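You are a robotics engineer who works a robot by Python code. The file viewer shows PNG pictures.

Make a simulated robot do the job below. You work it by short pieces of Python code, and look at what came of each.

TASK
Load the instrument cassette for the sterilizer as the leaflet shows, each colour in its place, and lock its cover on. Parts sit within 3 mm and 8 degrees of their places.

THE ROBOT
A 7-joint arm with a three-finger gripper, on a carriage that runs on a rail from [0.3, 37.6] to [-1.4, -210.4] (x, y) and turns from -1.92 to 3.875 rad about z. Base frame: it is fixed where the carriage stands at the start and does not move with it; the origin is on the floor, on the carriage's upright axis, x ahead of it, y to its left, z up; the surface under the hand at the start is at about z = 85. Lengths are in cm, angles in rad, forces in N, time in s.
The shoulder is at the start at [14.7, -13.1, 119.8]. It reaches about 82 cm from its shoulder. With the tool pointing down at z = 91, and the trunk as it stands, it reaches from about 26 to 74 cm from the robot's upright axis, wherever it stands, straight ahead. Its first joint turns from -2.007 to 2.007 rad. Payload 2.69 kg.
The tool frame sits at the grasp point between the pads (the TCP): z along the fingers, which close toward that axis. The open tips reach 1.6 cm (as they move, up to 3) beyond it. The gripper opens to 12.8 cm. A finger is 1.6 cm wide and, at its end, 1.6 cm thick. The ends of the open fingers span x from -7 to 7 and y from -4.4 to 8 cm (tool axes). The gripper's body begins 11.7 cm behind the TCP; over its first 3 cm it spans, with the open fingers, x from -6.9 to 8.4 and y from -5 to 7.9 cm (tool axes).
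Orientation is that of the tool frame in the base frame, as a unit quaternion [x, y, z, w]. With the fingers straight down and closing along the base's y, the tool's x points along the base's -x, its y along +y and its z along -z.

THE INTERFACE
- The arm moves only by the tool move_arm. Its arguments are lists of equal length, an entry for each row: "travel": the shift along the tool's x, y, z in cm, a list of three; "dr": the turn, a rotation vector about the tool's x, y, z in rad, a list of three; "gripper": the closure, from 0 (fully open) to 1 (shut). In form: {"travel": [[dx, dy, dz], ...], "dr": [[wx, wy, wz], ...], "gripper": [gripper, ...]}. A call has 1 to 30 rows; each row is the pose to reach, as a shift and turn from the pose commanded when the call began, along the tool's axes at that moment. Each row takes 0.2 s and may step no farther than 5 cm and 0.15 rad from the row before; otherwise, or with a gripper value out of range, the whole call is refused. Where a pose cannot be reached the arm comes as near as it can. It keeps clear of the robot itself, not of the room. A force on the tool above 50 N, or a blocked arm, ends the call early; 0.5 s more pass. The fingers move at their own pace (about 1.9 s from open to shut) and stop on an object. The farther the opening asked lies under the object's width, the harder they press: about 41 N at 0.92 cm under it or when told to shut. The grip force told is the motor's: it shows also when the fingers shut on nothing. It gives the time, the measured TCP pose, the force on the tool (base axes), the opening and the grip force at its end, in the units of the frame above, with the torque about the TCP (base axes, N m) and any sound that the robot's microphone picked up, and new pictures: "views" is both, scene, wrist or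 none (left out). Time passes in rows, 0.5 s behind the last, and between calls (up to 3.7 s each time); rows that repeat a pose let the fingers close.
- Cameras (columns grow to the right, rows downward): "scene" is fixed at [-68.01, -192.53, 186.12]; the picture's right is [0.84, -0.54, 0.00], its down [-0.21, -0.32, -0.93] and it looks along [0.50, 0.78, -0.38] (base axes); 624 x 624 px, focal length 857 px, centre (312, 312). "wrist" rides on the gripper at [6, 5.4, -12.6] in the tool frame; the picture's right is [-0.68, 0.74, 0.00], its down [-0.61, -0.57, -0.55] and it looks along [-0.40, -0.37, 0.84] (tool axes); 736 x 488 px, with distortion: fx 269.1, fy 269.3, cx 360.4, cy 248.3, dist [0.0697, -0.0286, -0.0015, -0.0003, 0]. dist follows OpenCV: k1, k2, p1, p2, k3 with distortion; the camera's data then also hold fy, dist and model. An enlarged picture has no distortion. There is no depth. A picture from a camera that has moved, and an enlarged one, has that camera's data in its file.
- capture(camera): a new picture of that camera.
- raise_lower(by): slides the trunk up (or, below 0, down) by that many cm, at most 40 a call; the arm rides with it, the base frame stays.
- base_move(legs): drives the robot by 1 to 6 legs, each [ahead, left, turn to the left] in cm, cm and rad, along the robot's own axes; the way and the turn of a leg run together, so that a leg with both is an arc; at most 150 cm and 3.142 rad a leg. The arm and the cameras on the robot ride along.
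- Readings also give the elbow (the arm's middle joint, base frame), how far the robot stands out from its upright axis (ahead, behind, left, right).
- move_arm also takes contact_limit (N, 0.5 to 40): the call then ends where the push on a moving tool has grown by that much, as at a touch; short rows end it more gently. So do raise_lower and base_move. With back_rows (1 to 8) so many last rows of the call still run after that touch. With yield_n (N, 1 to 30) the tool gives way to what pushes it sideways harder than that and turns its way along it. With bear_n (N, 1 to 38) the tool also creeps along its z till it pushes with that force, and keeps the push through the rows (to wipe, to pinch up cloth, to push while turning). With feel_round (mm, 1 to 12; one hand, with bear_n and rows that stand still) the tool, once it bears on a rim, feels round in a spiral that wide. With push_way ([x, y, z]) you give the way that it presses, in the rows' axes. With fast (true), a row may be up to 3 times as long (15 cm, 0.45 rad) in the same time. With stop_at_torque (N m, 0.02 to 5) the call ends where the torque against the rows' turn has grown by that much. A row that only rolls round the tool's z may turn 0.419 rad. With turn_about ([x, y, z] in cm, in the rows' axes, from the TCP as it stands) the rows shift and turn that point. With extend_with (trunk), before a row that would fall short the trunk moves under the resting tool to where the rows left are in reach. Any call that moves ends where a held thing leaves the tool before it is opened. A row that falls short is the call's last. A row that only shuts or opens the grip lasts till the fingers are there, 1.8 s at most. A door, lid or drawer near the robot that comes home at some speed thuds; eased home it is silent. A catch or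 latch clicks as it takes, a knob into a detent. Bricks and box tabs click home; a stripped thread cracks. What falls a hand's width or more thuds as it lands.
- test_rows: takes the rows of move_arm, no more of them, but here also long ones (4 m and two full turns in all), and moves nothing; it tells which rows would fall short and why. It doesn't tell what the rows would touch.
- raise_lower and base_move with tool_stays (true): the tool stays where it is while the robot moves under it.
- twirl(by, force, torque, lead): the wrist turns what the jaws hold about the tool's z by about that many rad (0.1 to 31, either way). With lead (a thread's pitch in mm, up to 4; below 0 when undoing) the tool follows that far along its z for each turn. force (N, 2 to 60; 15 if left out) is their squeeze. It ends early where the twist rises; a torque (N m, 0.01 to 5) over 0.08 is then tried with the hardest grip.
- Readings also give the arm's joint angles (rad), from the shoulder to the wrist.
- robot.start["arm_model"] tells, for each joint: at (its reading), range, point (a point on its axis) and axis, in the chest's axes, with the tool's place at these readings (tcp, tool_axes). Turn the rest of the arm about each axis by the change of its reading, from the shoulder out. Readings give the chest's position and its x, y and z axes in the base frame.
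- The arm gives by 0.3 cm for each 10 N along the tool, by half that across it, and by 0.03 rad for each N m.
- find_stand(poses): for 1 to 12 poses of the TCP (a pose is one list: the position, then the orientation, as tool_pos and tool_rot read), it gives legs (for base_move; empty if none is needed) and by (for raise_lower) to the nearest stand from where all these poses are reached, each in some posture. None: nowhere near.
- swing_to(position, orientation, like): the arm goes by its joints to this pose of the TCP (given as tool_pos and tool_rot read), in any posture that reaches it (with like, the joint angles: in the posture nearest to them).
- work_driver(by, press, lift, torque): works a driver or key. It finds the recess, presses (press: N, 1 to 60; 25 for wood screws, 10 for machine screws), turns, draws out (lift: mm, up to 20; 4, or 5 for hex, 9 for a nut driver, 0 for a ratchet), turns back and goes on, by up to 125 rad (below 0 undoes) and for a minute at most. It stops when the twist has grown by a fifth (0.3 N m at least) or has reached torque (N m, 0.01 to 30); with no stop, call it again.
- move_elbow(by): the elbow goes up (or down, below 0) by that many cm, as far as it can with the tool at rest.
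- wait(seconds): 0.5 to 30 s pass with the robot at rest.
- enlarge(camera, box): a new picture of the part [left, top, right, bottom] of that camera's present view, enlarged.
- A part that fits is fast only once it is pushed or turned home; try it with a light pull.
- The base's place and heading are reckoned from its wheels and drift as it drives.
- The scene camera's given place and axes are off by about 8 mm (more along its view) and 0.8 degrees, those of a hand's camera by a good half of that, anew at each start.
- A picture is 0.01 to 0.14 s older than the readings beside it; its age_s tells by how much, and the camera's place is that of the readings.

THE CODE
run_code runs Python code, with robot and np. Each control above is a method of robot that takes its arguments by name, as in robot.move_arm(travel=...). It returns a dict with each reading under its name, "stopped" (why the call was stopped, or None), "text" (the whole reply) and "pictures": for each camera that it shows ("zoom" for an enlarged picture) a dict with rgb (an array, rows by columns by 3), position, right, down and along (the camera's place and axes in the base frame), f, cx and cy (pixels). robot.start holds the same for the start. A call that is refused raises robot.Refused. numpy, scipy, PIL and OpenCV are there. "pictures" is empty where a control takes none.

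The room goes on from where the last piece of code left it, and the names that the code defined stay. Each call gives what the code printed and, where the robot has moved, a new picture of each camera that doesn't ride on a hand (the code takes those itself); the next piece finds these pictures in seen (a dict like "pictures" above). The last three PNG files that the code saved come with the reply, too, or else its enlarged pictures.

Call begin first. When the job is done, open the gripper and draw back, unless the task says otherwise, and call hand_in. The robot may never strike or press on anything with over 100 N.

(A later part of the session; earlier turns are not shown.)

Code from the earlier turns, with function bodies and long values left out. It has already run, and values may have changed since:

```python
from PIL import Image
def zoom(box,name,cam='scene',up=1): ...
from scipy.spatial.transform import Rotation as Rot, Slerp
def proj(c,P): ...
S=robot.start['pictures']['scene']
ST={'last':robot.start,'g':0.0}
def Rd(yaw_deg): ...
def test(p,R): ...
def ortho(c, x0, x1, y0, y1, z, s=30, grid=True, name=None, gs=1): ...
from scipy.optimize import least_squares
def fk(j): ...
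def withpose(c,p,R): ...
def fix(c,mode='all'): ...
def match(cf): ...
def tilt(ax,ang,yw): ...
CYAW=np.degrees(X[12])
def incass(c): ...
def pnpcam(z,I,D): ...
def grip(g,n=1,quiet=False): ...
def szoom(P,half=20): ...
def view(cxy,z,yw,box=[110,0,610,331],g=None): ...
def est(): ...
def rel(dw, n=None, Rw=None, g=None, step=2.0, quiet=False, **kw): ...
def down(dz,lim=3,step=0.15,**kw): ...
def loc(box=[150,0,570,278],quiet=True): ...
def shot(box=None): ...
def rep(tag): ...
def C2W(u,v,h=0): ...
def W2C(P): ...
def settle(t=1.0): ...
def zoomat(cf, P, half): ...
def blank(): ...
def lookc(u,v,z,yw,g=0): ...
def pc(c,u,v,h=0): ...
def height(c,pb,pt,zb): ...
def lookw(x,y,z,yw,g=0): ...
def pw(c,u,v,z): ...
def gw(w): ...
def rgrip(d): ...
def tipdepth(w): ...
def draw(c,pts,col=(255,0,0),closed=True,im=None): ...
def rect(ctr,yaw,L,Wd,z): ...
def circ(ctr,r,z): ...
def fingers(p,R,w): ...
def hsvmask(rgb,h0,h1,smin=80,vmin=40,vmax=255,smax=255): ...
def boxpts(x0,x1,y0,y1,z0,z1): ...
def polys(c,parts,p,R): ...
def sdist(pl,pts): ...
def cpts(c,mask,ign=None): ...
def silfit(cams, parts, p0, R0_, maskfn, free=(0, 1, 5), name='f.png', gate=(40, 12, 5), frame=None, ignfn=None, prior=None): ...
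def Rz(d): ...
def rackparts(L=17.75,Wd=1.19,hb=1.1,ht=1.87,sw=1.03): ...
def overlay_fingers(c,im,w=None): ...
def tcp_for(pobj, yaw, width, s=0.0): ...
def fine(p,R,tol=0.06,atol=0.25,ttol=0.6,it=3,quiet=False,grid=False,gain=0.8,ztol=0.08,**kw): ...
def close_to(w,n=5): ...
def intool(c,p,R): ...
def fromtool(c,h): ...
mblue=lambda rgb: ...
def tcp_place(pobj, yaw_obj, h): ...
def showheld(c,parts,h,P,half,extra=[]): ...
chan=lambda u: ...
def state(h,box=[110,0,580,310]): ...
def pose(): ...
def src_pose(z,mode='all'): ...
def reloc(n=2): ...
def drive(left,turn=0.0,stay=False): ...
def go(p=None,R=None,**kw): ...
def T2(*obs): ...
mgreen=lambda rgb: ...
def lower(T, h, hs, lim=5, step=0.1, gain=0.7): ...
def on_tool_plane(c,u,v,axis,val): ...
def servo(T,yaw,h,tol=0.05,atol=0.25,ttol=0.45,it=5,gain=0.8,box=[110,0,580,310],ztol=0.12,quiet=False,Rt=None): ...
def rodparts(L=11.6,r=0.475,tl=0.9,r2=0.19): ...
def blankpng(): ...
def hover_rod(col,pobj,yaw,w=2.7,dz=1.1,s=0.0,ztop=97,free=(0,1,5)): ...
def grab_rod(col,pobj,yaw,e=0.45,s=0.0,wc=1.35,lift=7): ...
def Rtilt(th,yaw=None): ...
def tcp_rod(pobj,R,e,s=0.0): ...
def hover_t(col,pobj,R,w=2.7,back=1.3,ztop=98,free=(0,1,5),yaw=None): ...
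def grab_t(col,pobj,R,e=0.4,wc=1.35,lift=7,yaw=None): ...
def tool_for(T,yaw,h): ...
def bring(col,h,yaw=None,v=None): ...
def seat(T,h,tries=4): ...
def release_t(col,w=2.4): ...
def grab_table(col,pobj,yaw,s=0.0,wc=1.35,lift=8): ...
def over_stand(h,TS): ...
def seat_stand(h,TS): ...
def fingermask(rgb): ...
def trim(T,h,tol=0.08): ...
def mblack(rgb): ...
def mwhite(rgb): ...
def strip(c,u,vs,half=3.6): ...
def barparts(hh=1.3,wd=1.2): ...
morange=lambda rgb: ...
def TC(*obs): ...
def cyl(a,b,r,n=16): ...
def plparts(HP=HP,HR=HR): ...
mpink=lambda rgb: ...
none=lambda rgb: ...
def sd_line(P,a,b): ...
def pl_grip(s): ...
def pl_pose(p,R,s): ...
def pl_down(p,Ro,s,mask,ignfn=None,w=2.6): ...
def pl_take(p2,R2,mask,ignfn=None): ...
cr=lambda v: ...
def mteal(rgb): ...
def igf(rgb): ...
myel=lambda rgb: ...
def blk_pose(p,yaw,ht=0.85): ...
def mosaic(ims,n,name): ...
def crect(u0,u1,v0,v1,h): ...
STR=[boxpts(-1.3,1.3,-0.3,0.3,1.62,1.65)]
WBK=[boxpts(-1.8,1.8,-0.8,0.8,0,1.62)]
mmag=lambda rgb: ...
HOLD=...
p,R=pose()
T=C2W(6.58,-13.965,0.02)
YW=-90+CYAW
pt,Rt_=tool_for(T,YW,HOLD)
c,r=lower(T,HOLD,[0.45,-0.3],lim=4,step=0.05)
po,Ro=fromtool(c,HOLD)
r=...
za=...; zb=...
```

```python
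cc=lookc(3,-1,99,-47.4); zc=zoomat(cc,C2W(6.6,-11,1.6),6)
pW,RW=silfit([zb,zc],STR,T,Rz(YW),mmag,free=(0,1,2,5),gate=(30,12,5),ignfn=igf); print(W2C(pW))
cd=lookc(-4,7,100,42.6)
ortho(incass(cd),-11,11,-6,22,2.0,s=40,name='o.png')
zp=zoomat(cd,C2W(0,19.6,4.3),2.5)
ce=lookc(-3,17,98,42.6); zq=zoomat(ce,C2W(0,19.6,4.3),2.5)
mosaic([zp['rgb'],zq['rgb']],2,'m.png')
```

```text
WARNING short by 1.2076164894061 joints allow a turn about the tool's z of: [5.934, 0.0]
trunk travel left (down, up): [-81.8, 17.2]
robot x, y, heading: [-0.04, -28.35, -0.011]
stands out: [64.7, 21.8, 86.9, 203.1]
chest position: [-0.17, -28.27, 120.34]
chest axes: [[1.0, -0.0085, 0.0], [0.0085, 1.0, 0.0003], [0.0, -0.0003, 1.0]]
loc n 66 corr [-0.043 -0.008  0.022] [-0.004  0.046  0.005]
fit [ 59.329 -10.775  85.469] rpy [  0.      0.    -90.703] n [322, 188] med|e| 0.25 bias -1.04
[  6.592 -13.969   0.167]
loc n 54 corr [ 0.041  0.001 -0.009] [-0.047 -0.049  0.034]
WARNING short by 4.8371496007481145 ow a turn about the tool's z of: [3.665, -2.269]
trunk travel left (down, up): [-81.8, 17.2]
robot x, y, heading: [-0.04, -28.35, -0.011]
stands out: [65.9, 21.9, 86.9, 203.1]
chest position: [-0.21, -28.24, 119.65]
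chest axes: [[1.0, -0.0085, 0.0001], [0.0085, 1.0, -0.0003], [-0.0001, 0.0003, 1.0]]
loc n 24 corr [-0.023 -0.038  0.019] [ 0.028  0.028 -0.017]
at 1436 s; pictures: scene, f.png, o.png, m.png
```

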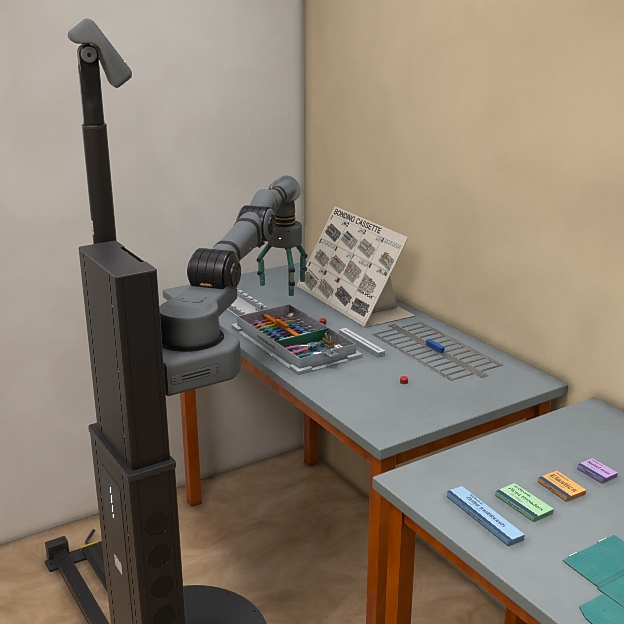

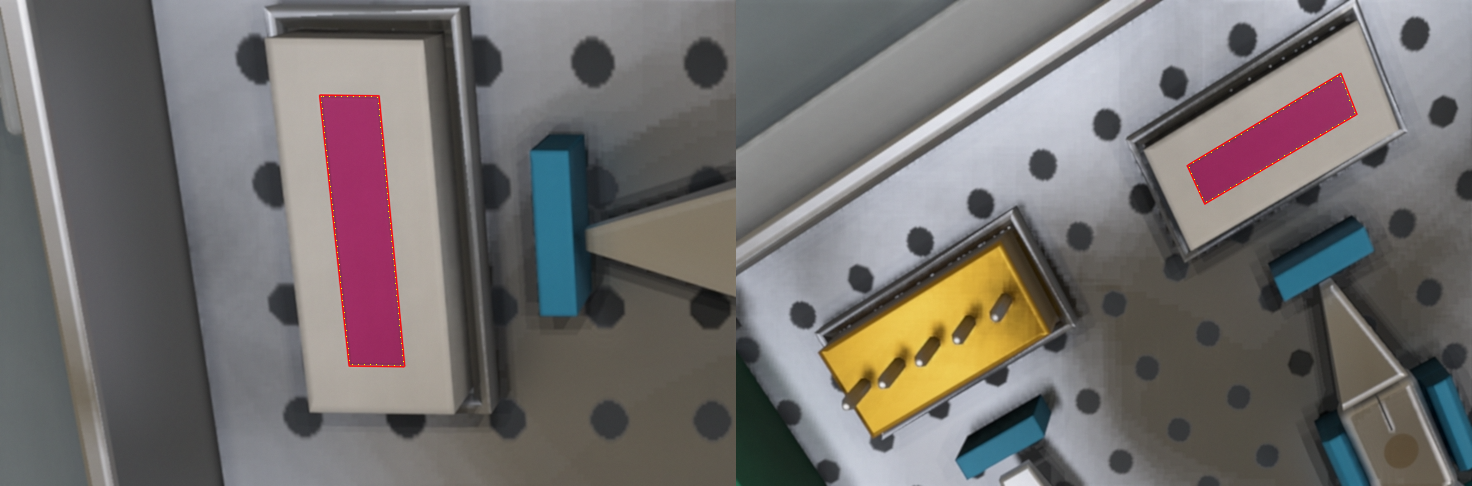

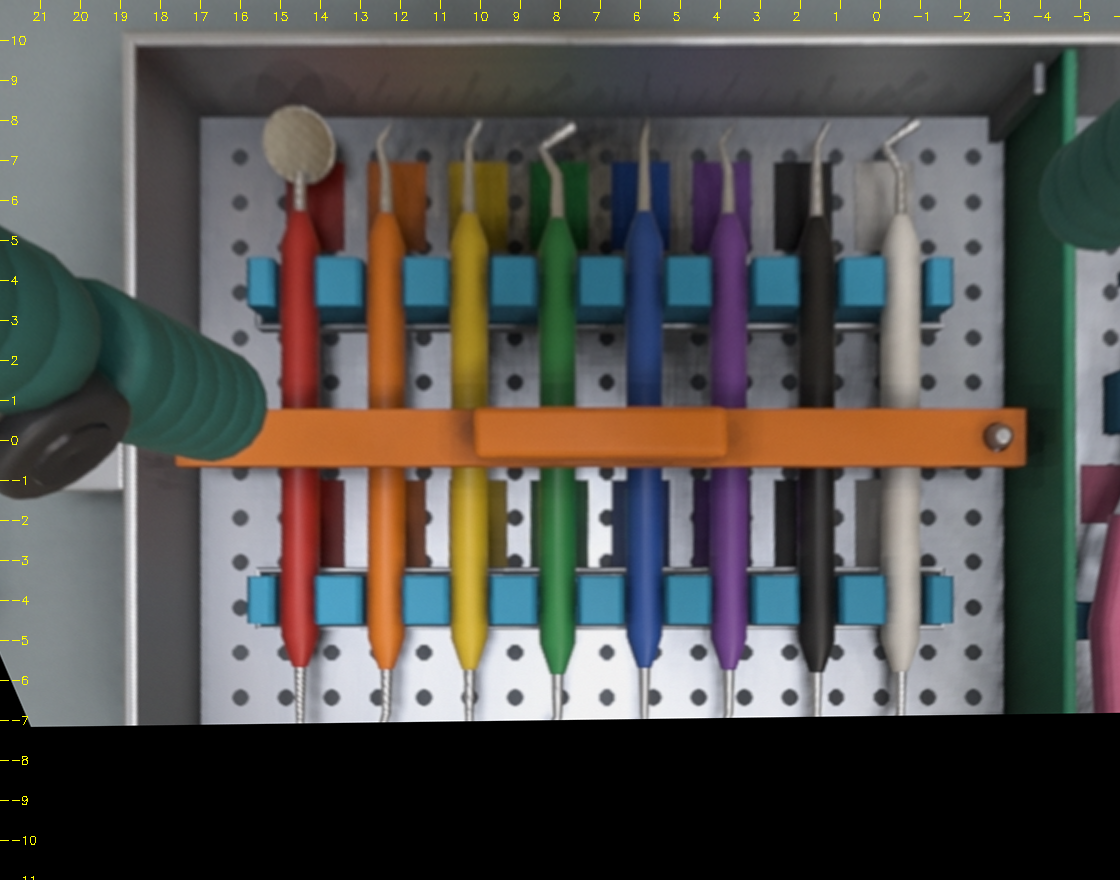

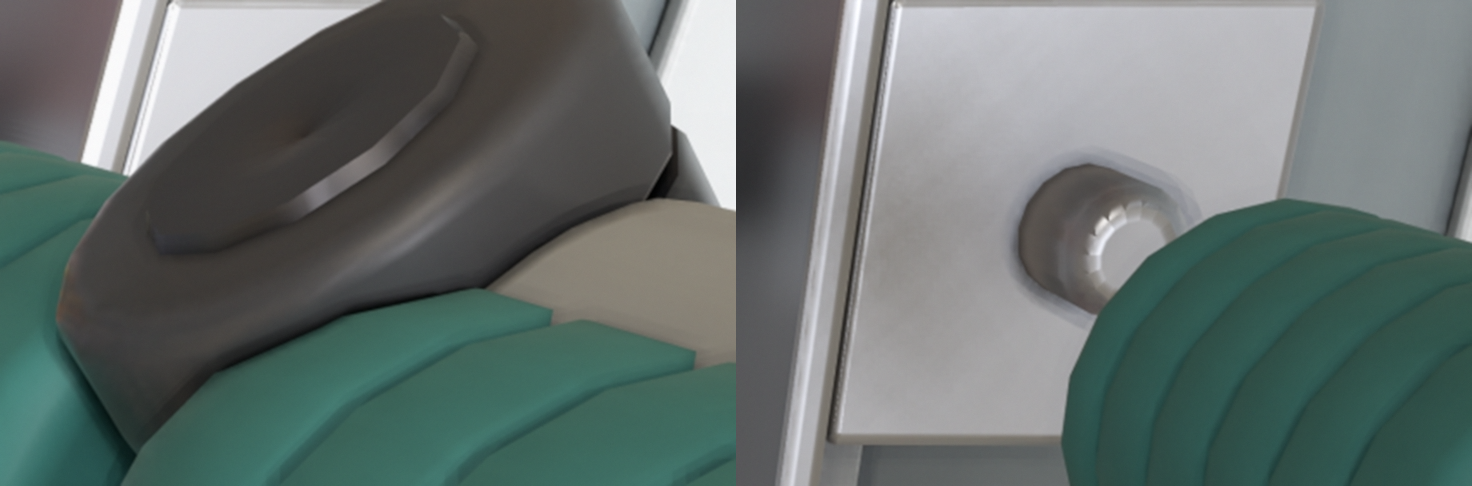

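```python
print(za['position'],zc['position'])
for a,b in zip([(295,291),(76,289),(68,190),(295,191)],[(1146,152),(1352,24),(1400,130),(1190,252)]): TC((za,*a),(zc,b[0]-736,b[1]))
for a,b in zip([(676,293),(457,291),(459,195),(685,197)],[(820,352),(1004,241),(1051,335),(874,437)]): TC((za,*a),(zc,b[0]-736,b[1]))
print(pc(zq,1020-736,238,3.8),pc(zq,1088-736,165,3.8),pc(zq,1136-736,258,4.83))
print([pc(zq,u-736,v,3.8) for u,v in [(893,4),(1316,4),(835,437)]])
go([52,5,101],Rd(42.6),quiet=True); go([58,-20,101],Rd(42.6),quiet=True)
cv1=lookw(63,-23,101,42.6)
ortho(cv1,68,98,-48,2,85.25,s=24,name='o.png'); Image.fromarray(cv1['rgb']).save('a.png')
```

```text
[ 51.616  -7.73  111.134] [ 61.32  -10.009 110.41 ]
[  7.362 -12.187   1.863] 0.9
[  7.365 -15.705   1.862] 2.7
[  5.776 -15.753   1.766] 1.7
[  5.78  -12.146   1.725] 0.1
[ 7.369 -5.961  1.784] 2.4
[ 7.345 -9.565  1.833] 2.6
[ 5.779 -9.554  1.878] 0.1
[ 5.799 -5.985  1.805] 1.3
[ 0.049 19.184  3.8  ] [-0.397 19.556  3.8  ] [ 0.028 19.639  4.83 ]
[array([-1.334, 18.09 ,  3.8  ]), array([-1.344, 20.856,  3.8  ]), array([ 1.321, 18.124,  3.8  ])]
at 1443 s; pictures: scene, o.png, a.png
```

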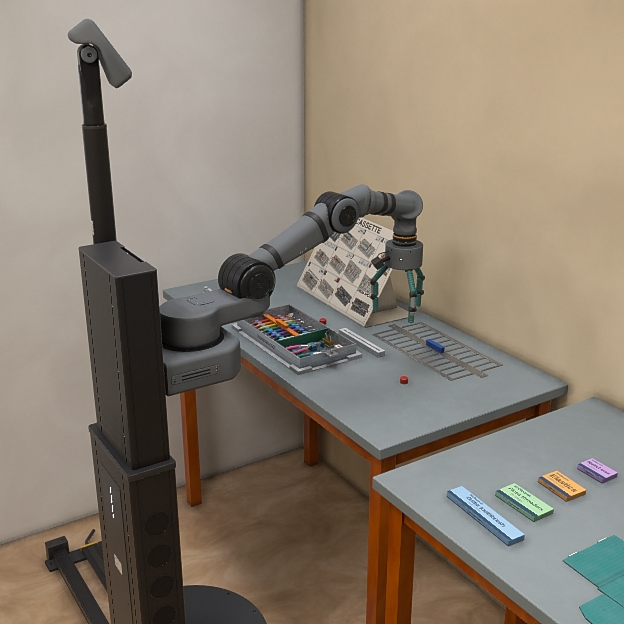

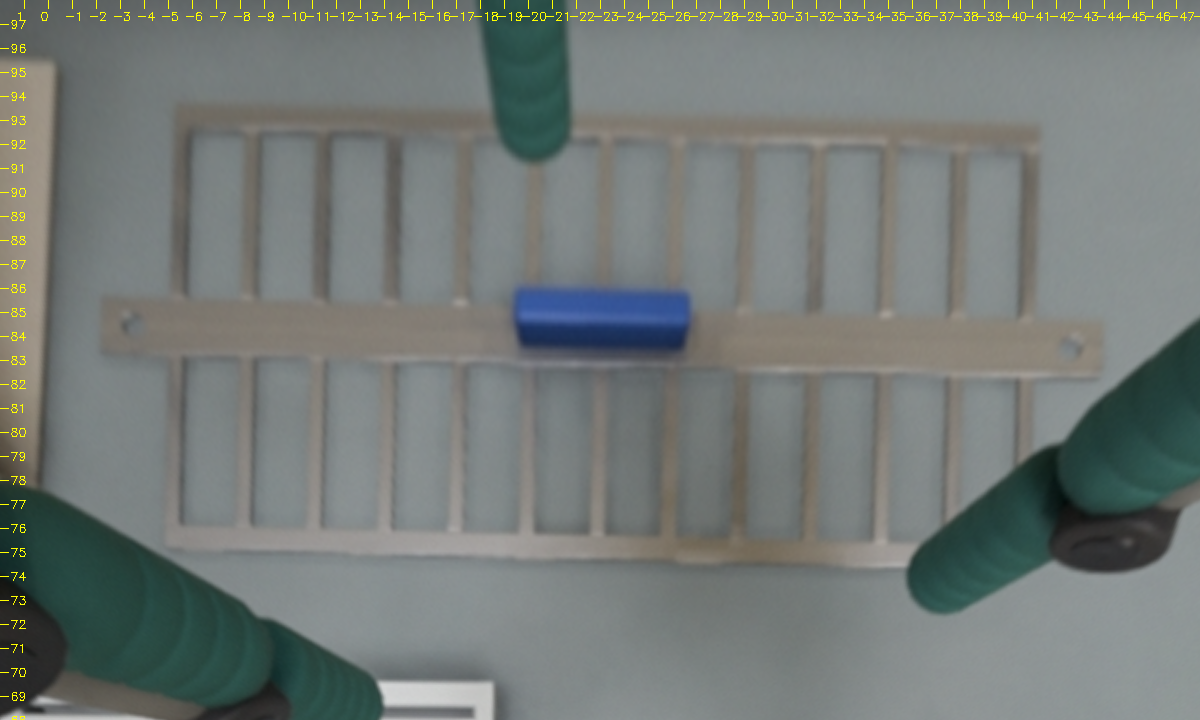

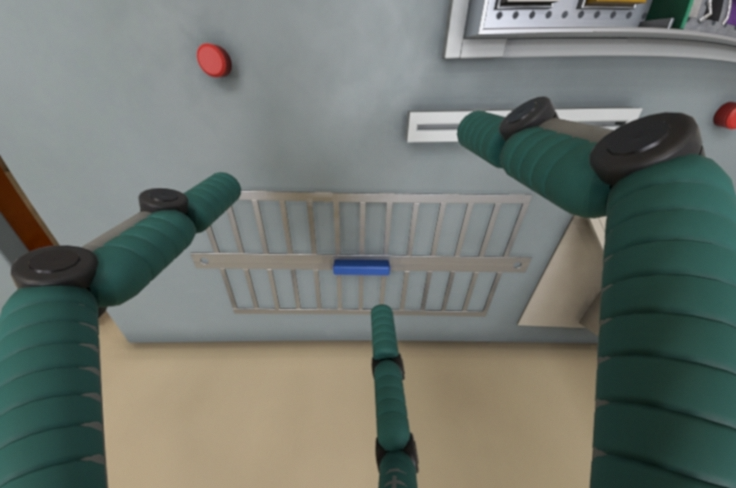

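```python
def cov_pose(p,yaw,th,ht=0.62,w=8.3):
    # p: cover's centre on its underside; yaw: tool yaw; pinch on the handle's ends
    R=Rd(yaw)*Rot.from_rotvec([-np.radians(th),0,0]); r=w/2+0.8
    tip=np.array(p)+[0,0,ht]+Rz(yaw).apply([0,0.6*np.tan(np.radians(th)),0])
    return tip-R.apply([0,-r/2,tipdepth(w)]),R
def quat(p,R): return [float(v) for v in list(p)+list(R.as_quat())]
go([62,-23,101],Rd(-20),quiet=True); go([66,-23,101],Rd(-90),quiet=True); print(ST['last']['joint angles'])
for th in (20,24,28,32):
    p,R=cov_pose([84,-23.05,85],-91.5,th); p2,R2=cov_pose(C2W(0,0,3.8),-90.4,th)
    print(th,p,test(p,R)[-200:],'|',test(p+[0,0,8],R)[-200:],'|',test(p2,R2)[-200:])
```

```text
[-0.382, 0.382, 0.829, 1.21, -0.365, 1.304, 1.194]
20 [ 85.617 -23.092  89.013] r posture reaches the last pose from here; it does with the tool turned by [0.175, -0.192, 0.07] rad about the base axes; with extend_with the robot looks for a place from which the rows are in reach) | r posture reaches the last pose from here; it does with the tool turned by [0.175, -0.192, 0.07] rad about the base axes; with extend_with the robot looks for a place from which the rows are in reach) | every row is in reach
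24 [ 85.426 -23.087  89.102] r posture reaches the last pose from here; it does with the tool turned by [0.157, -0.192, 0.07] rad about the base axes; with extend_with the robot looks for a place from which the rows are in reach) | r posture reaches the last pose from here; it does with the tool turned by [0.157, -0.192, 0.07] rad about the base axes; with extend_with the robot looks for a place from which the rows are in reach) | every row is in reach
28 [ 85.232 -23.082  89.174] every row is in reach | every row is in reach | every row is in reach
32 [ 85.038 -23.077  89.229] every row is in reach | every row is in reach | every row is in reach
at 1448 s; pictures: scene
```

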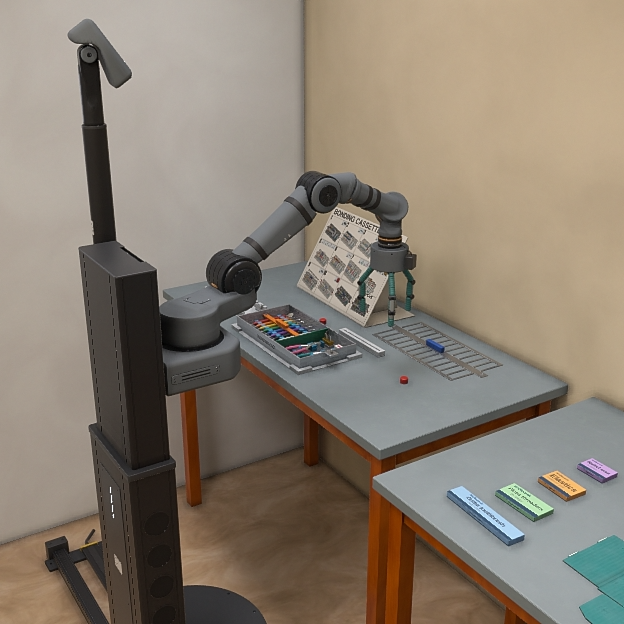

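```python
go([66,-23,101],Rd(-20),quiet=True)
k1=lookw(61,-10,99,42.6); k1a=zoomat(k1,[84.55,-3.5,85.25],3.5); k1h=zoomat(k1,[84,-23,86],6)
go([66,-23,101],Rd(-20),quiet=True); go([66,-23,101],Rd(-90),quiet=True)
TH=31
p,R=cov_pose([84,-23.05,85],-91.5,TH)
go([76,-23,101],R,quiet=True); go(p+[0,0,6],R,step=1.5); settle(1); print(ST['last']['joint angles'])
k2=fix(shot()); k2h=zoomat(k2,[84,-23,86],6); k2b=zoomat(k2,[83.55,-42.6,85.25],3.5)
mosaic([k1a['rgb'],k1h['rgb'],k2['rgb'],k2h['rgb'],k2b['rgb']],2,'m.png')
```

```text
t 1462.4 pos [ 85.31 -22.83  95.29] yaw -91.3 z [ 0.518 -0.012 -0.856] F [-0.2, -0.6, -0.3] T [-0.02, 0.02, -0.01] w 12.8 ff 0.1 stop None 
[-0.405, 0.401, 1.213, 0.827, -0.182, 0.648, 1.433]
at 1463 s; pictures: scene, m.png
```

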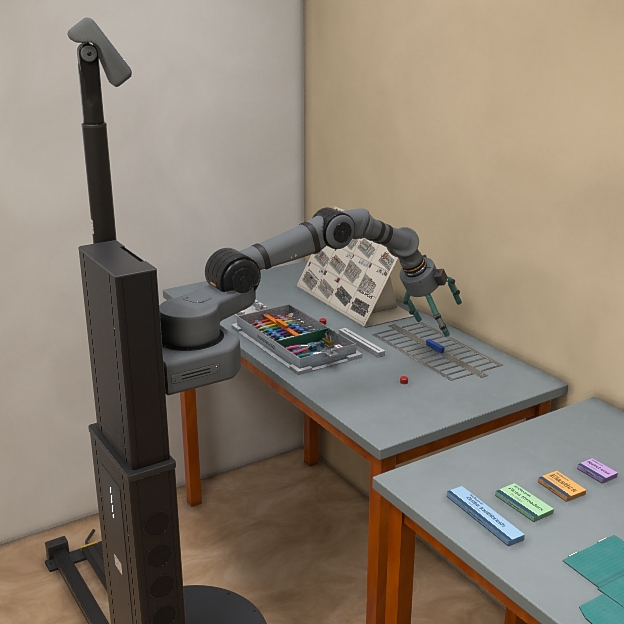

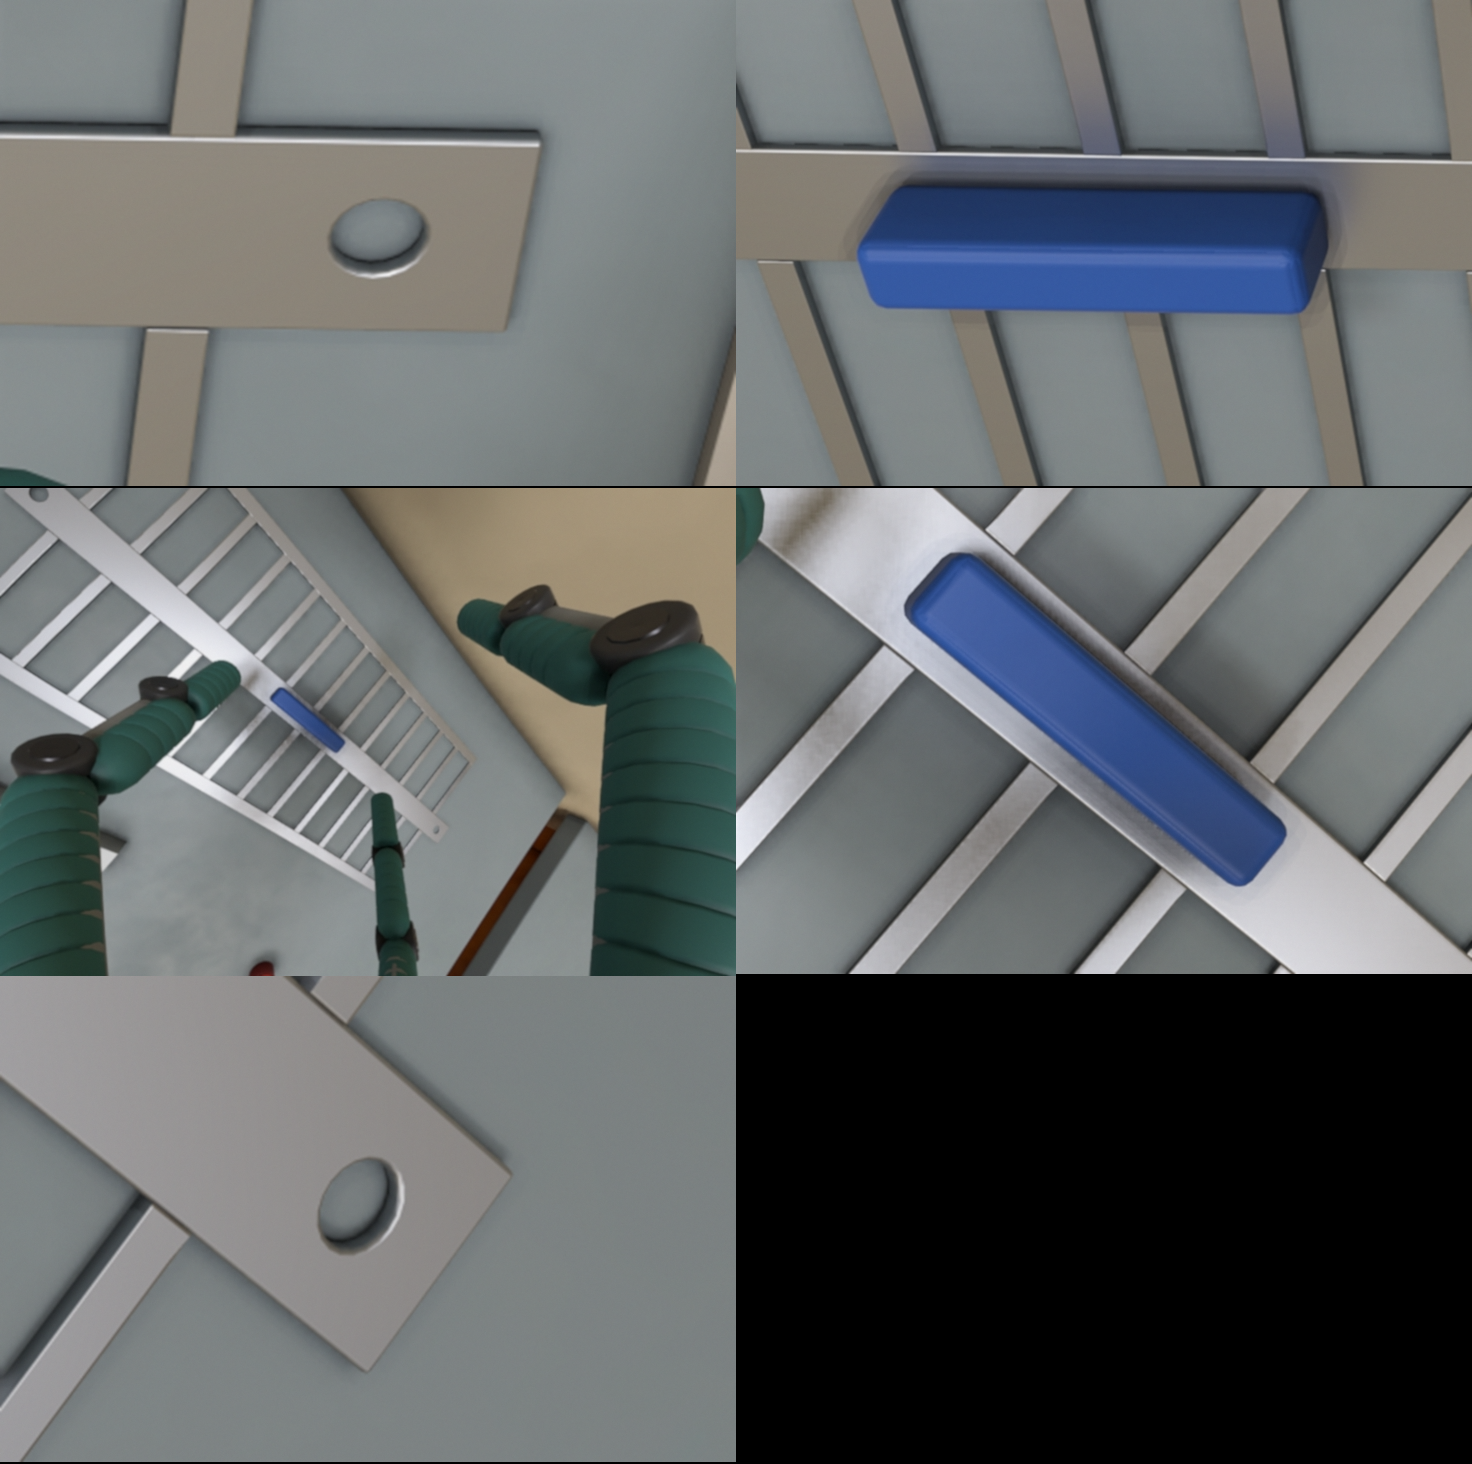

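```python
A=[(1305,157),(1269,156),(1120,154),(1084,153),(937,151),(897,150)]; B=[(886,644),(914,668),(1032,762),(1057,784),(1162,868),(1186,888)]
J=np.array([T2((k1h,a[0]-736,a[1]),(k2h,b[0]-736,b[1]-488)) for a,b in zip(A,B)])
zt=85.3
hp=pw(k1a,379,237,zt); hm=pw(k2b,361,1206-976,zt); print('holes',hp,hm,np.linalg.norm(hp-hm), 'raw k2',pw(k2,38,494-488,zt))
print('hole +',[pw(k1a,u,v,zt) for u,v in [(328,240),(430,233),(383,197),(376,277)]])
print('hole -',[pw(k2b,u,v-976,zt) for u,v in [(325,1178+0),(398,1235),(388,1161),(333,1250)]])
print('end +',pw(k1a,540,146,zt),pw(k1a,507,330,zt),'end -',pw(k2b,512,1175-976,zt),pw(k2b,367,1372-976,zt))
print('thick',height(k1a,(539,131),(540,146),85.0))
HND=[boxpts(-3.5,3.5,-0.7,0.7,0.3,1.9)]
mbl=lambda rgb:hsvmask(rgb,105,120,120,30)
def fit_h(x,ret=False):
    parts=[boxpts(-x[3],x[3],-x[4],x[4],0.3,x[5])]; p=np.array([x[0],x[1],85]); R=Rz(x[2])
    return np.concatenate([sdist(polys(c,parts,p,R),P) for c,P in zip([k1h,k2h],PTS)])
PTS=[cpts(c,mbl(c['rgb']),np.zeros(c['rgb'].shape[:2],bool)) for c in [k1h,k2h]]
s=least_squares(fit_h,[84,-23,-91.5,3.5,0.7,1.9],loss='cauchy',f_scale=2); print(s.x,np.median(np.abs(s.fun)))
```

```text
[ 82.981 -19.714  85.114] 0.8
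[ 82.947 -20.28   85.129] 1.4
[ 82.904 -22.691  85.118] 1.5
[ 82.865 -23.253  85.138] 1.9
[ 82.819 -25.63   85.131] 1.7
[ 82.789 -26.236  85.139] 3.5
holes [84.438 -3.425 85.3  ] [ 83.597 -42.364  85.3  ] 38.94781841188469 raw k2 [84.508 -3.546 85.3  ]
hole + [array([84.473, -3.904, 85.3  ]), array([84.389, -2.948, 85.3  ]), array([83.943, -3.439, 85.3  ]), array([84.94 , -3.402, 85.3  ])]
hole - [array([ 83.595, -41.79 ,  85.3  ]), array([ 83.598, -42.965,  85.3  ]), array([ 84.082, -42.313,  85.3  ]), array([ 83.115, -42.397,  85.3  ])]
end + [83.329 -2.044 85.3  ] [85.623 -2.069 85.3  ] end - [ 84.717 -43.73   85.3  ] [ 82.403 -43.661  85.3  ]
thick (array([83.398, -1.984, 85.   ]), np.float64(0.19999999999999996), np.float64(3.2685253691719183))
[ 84.098 -23.005 -91.331   3.377   0.643   1.786] 0.845018306755037
at 1463 s; pictures: none, as the robot has not moved
```

```python
zt=85.2
hp=pw(k1a,379,237,zt); hm=pw(k2b,361,1206-976,zt); print(hp,hm,np.linalg.norm(hp-hm),(hp+hm)/2,np.degrees(np.arctan2(*(hm-hp)[[1,0]])))
CV=np.array([84.09,-22.99,85.0]); CY=-91.3
pt,Rt_=cov_pose(CV,CY,TH,ht=0.72)
close_to(9.5,4)
r=go(pt+[0,0,2.0],Rt_,step=0.5,contact_limit=3); fine(pt+[0,0,2.0],Rt_,tol=0.1,it=3,ztol=0.15)
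c=fix(shot()); z=zoomat(c,CV+[0,0,1],7)
HND=[boxpts(-3.38,3.38,-0.645,0.645,0.3,1.79)]
p2,R2=silfit([z],HND,CV,Rz(CY),mbl,gate=(20,8,4),ignfn=igf)
Image.fromarray(c['rgb']).save('a.png')
u,v=proj(S,CV+[0,0,2]); zoom([float(u-36),float(v-42),float(u+36),float(v+30)],'s.png',up=1.2)
```

```text
[84.525 -3.4   85.2  ] [ 83.599 -42.473  85.2  ] 39.08374660017063 [ 84.062 -22.936  85.2  ] -91.3588726947842
t 1465.3 pos [ 85.33 -22.9   95.31] yaw -91.3 z [ 0.52  -0.012 -0.854] F [-0.9, -0.5, 0.1] T [-0.02, -0.02, 0.02] w 9.54 ff 0.0 stop None 
t 1467.3 pos [ 85.14 -22.94  91.24] yaw -91.3 z [ 0.513 -0.014 -0.859] F [0.7, -0.4, 0.0] T [0.01, -0.04, -0.01] w 9.54 ff 0.1 stop None 
  fine 0 err [0.094 0.035 0.06 ] [ 0.1   -0.255  0.102] 
fit [ 84.019 -23.091  85.   ] rpy [  0.      0.    -91.424] n [328] med|e| 0.28 bias 0.26
at 1468 s; pictures: scene, f.png, a.png, s.png
```

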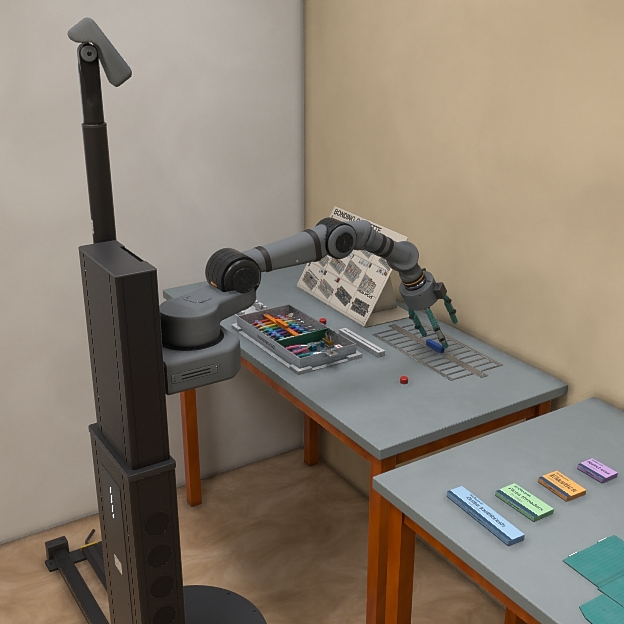

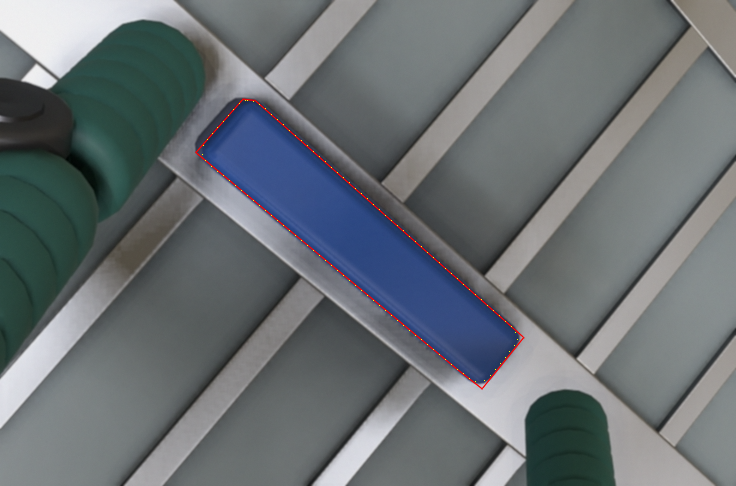

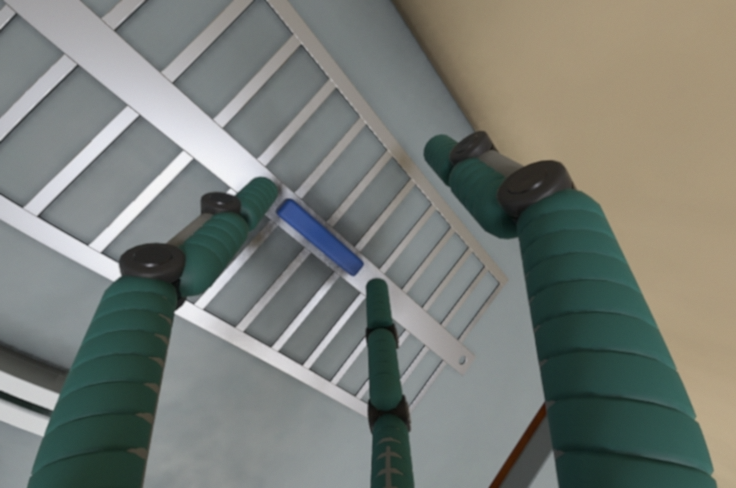

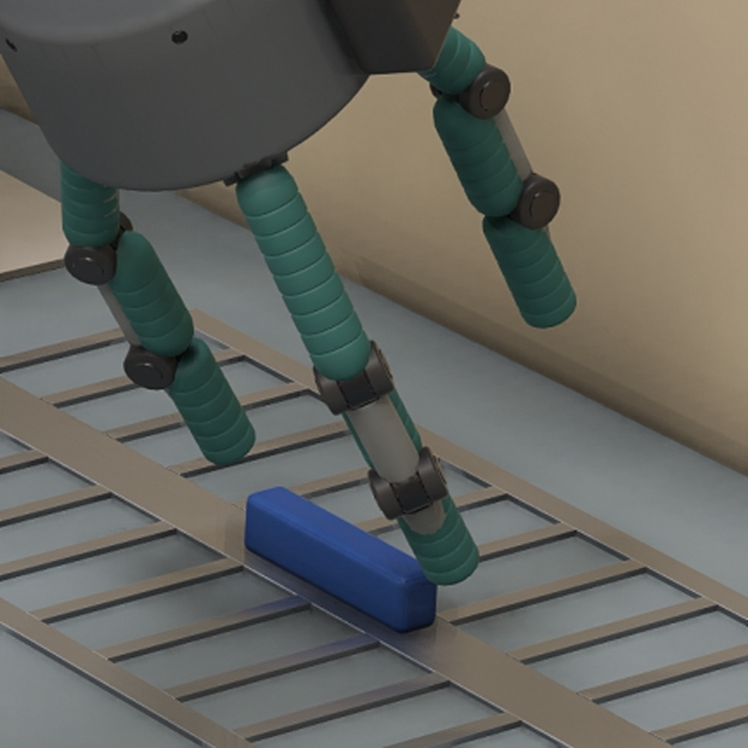

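```python
CV=np.array([84.05,-23.0,85.0]); CY=-91.35
pt,Rt_=cov_pose(CV,CY,TH,ht=0.72)
r=go(pt+[0,0,0.15],Rt_,step=0.2,contact_limit=3)
if not r['stopped']:
    fine(pt+[0,0,0.15],Rt_,tol=0.08,it=3,ztol=0.15,contact_limit=3)
    r=down(0.6,lim=2.5,step=0.05); settle(0.8)
pe,Re=est(); print(pe-pt,[np.round(f,2) for f in fingers(pe,Re,9.5)])
c=fix(shot()); z=zoomat(c,CV+[0,0,1],7); Image.fromarray(z['rgb']).save('a.png')
u,v=proj(S,CV+[0,0,2]); zoom([float(u-30),float(v-36),float(u+30),float(v+24)],'s.png',up=1.2)
```

```text
t 1470.6 pos [ 85.18 -22.94  89.55] yaw -91.3 z [ 0.513 -0.014 -0.859] F [-0.5, 0.8, -0.7] T [0.0, -0.03, 0.04] w 9.54 ff 0.1 stop None 
  fine 0 err [ 0.072 -0.018 -0.097] [ 0.065 -0.279  0.042] 
t 1474.1 pos [ 85.27 -22.93  89.2 ] yaw -91.3 z [ 0.513 -0.014 -0.859] F [0.4, -0.3, 0.1] T [0.08, 0.03, -0.02] w 9.54 ff 0.1 stop stopped in row 10: the force on the tool changed by as much as was asked; the commanded pose now lies on the row's line, as far along as the tool got 
[ 0.007 -0.045 -0.134] [array([ 91.2 , -23.22,  89.85]), array([ 83.92, -27.86,  85.61]), array([ 84.16, -18.25,  85.59])]
at 1475 s; pictures: scene, a.png, s.png
```

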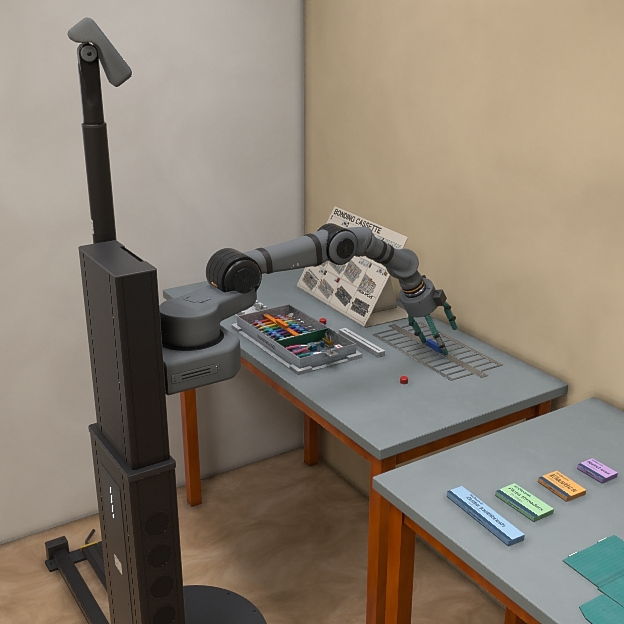

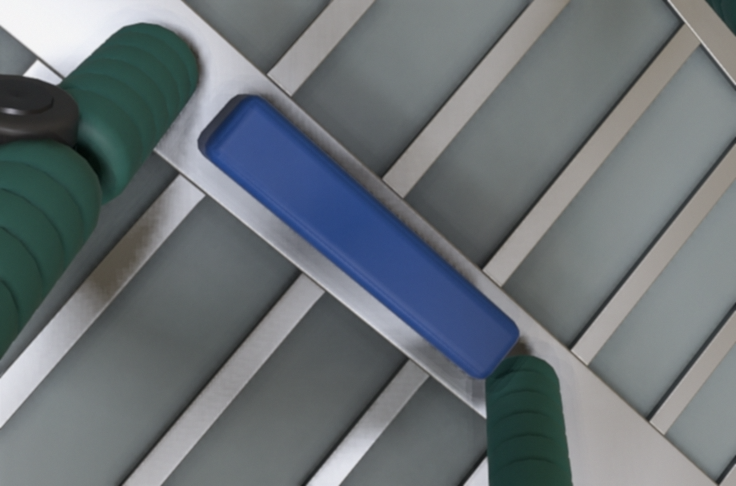

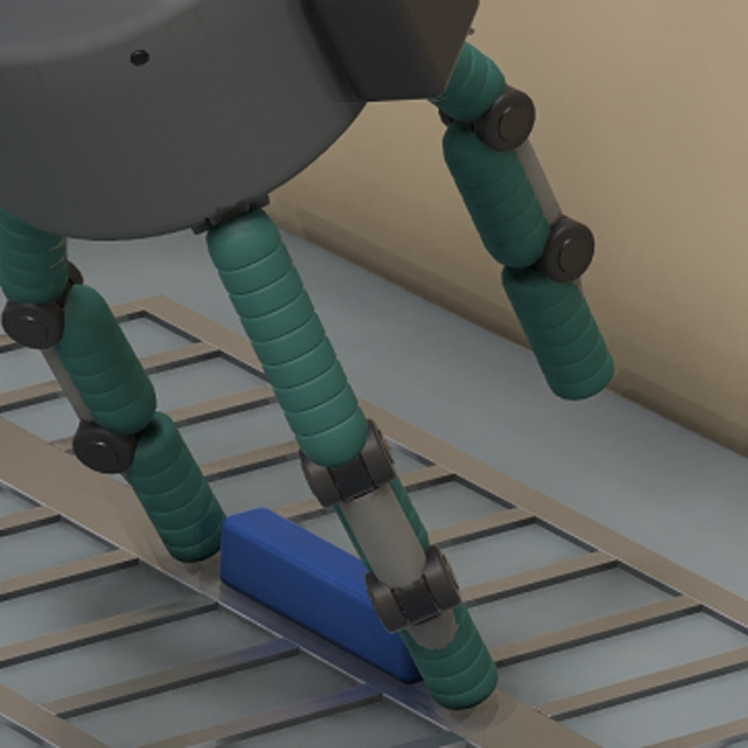

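```python
rel([0,0,0.08],n=1,quiet=True)
close_to(8.5,4); close_to(7.55,6); settle(1.0); print(ST['last'].get('mean force'),ST['last']['ft_torque'])
t0=fix(shot()); t0h=zoomat(t0,CV+[0,0,0.2],7); t0b=zoomat(t0,[83.6,-42.6,85.2],3.5); t0c=zoomat(t0,CV+[0.3,12,0.2],5)
mosaic([t0['rgb'],t0h['rgb'],t0b['rgb'],t0c['rgb']],2,'m.png')
ortho(t0,72,96,-46,-4,85.2,s=30,name='o.png')
```

```text
t 1477.0 pos [ 85.32 -23.    89.26] yaw -91.3 z [ 0.513 -0.014 -0.859] F [0.7, 1.4, -0.4] T [0.03, -0.05, -0.02] w 8.49 ff 0.0 stop None 
t 1488.7 pos [ 85.35 -23.    89.25] yaw -91.3 z [ 0.511 -0.01  -0.859] F [0.2, 0.8, 0.3] T [-0.35, 0.13, -0.2] w 8.23 ff 24.9 stop None 
[-0.56, 0.02, -0.07] [-0.03, 0.06, 0.1]
at 1490 s; pictures: scene, m.png, o.png
```

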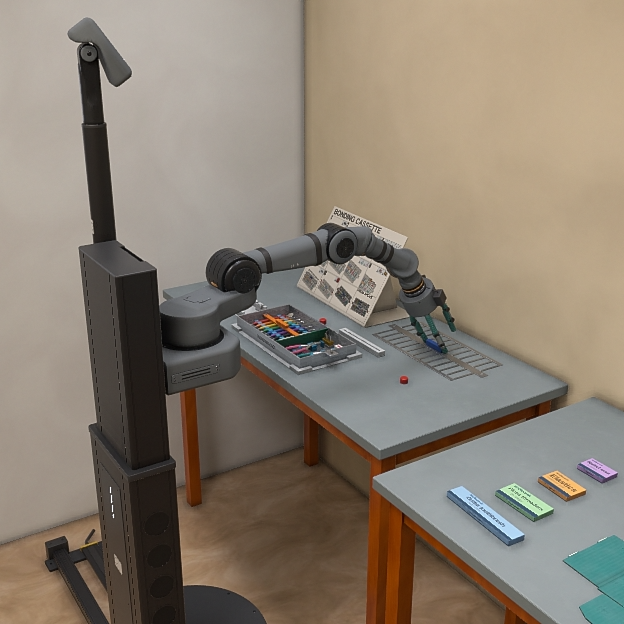

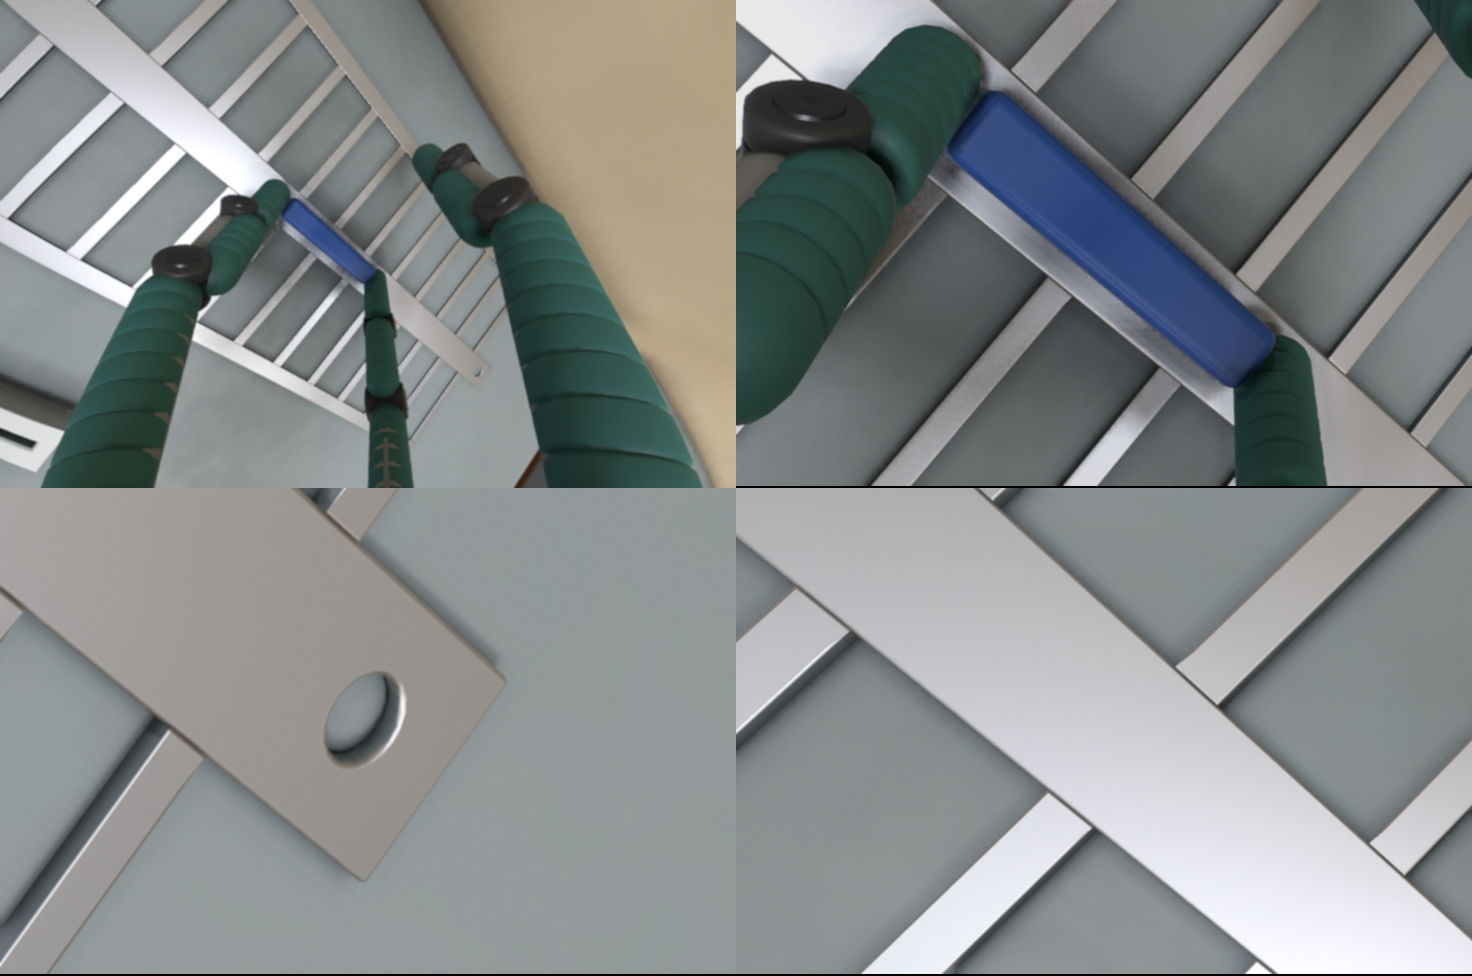

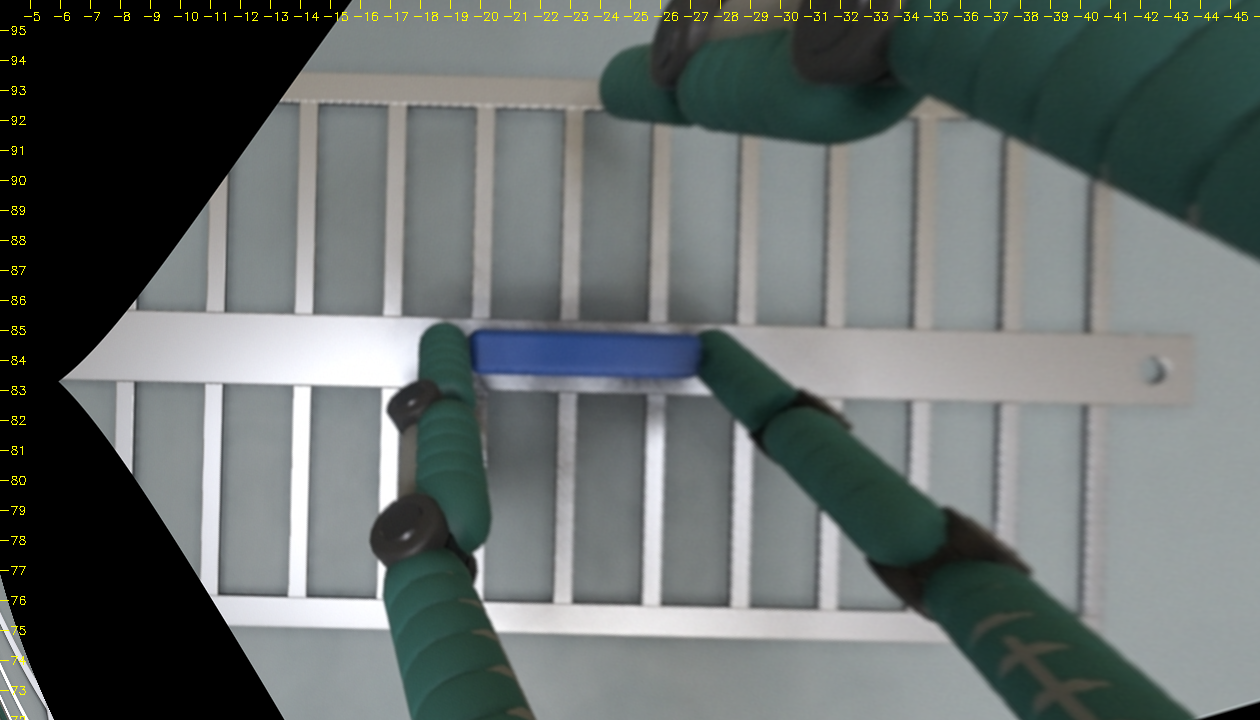

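```python
zt=85.2
H_=pw(t0b,365,719-488,zt); E=[pw(t0b,507,681-488,zt),pw(t0b,364,881-488,zt)]
Jn=[pw(t0c,u-736,v-488,zt) for u,v in [(797,589),(850,631),(1049,793),(1091,828)]]; Jf=[pw(t0c,u-736,v-488,zt) for u,v in [(1176,666),(1218,706),(1369,843),(1405,875)]]
Cn=[pw(t0h,u-736,v,zt) for u,v in [(1050,279),(1072,297),(1160,369),(1179,384)]]; Cf=[pw(t0h,u-736,v,zt) for u,v in [(1132,180),(1153,199),(1236,274),(1253,290),(1011,69),(1037,93)]]
print(H_,E); print(np.array(Jn),np.array(Jf),np.array(Cn),np.array(Cf),sep='\n')
ctr=np.mean(Cn[:2]+Cf[:2],0); far=np.mean(Jn[2:]+Jf[:2],0); print('centre',ctr,'bar4',far, 'yaw',np.degrees(np.arctan2(*(far-H_)[[1,0]]))-90,np.degrees(np.arctan2(*(ctr-H_)[[1,0]]))-90,'d',np.linalg.norm(ctr-H_),np.linalg.norm(far-ctr)/4)
r=rel([0,0,1.5],step=0.15,contact_limit=10); settle(1.0); print(ST['last'].get('mean force'),ST['last']['ft_torque'])
t1=fix(shot())
t1b=withpose(shot(t0b['box']),t1['p'],t1['R']) if 'box' in t0b else None
print(t0b.keys())
d=np.abs(t1['rgb'].astype(int)-t0['rgb']).clip(0,85).astype(np.uint8)*3
mosaic([t1['rgb'],d],2,'m.png')
u,v=proj(S,CV+[0,0,2]); zoom([float(u-80),float(v-80),float(u+80),float(v+80)],'s.png',up=1.5)
```

```text
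[ 83.661 -42.455  85.2  ] [array([ 84.789, -43.831,  85.2  ]), array([ 82.46 , -43.764,  85.2  ])]
[[ 83.28   -7.901  85.2  ]
 [ 83.276  -8.469  85.2  ]
 [ 83.211 -10.854  85.2  ]
 [ 83.188 -11.414  85.2  ]]
[[ 85.634 -10.882  85.2  ]
 [ 85.601 -11.492  85.2  ]
 [ 85.549 -13.829  85.2  ]
 [ 85.543 -14.431  85.2  ]]
[[ 82.929 -22.693  85.2  ]
 [ 82.913 -23.248  85.2  ]
 [ 82.846 -25.614  85.2  ]
 [ 82.839 -26.151  85.2  ]]
[[ 85.336 -22.722  85.2  ]
 [ 85.324 -23.282  85.2  ]
 [ 85.276 -25.64   85.2  ]
 [ 85.256 -26.163  85.2  ]
 [ 85.419 -19.738  85.2  ]
 [ 85.4   -20.347  85.2  ]]
centre [ 84.126 -22.986  85.2  ] bar4 [ 84.408 -11.16   85.2  ] yaw -1.3677562165667183 -1.366325361714118 d 19.473930843019794 2.9573243769565796
t 1495.3 pos [ 85.29 -22.88  90.78] yaw -91.2 z [ 0.511 -0.01  -0.859] F [-0.5, -0.1, -3.9] T [-0.04, -0.03, -0.02] w 8.23 ff 27.9 stop None 
[0.32, 0.19, -3.54] [0.02, 0.0, -0.02]
dict_keys(['position', 'right', 'down', 'along', 'f', 'cx', 'cy', 'age_s', 'rgb', 'tp', 'tq', 'j', 'chest', 'trunk', 'base', 'cax', 'p', 'R'])
at 1497 s; pictures: scene, m.png, s.png
```

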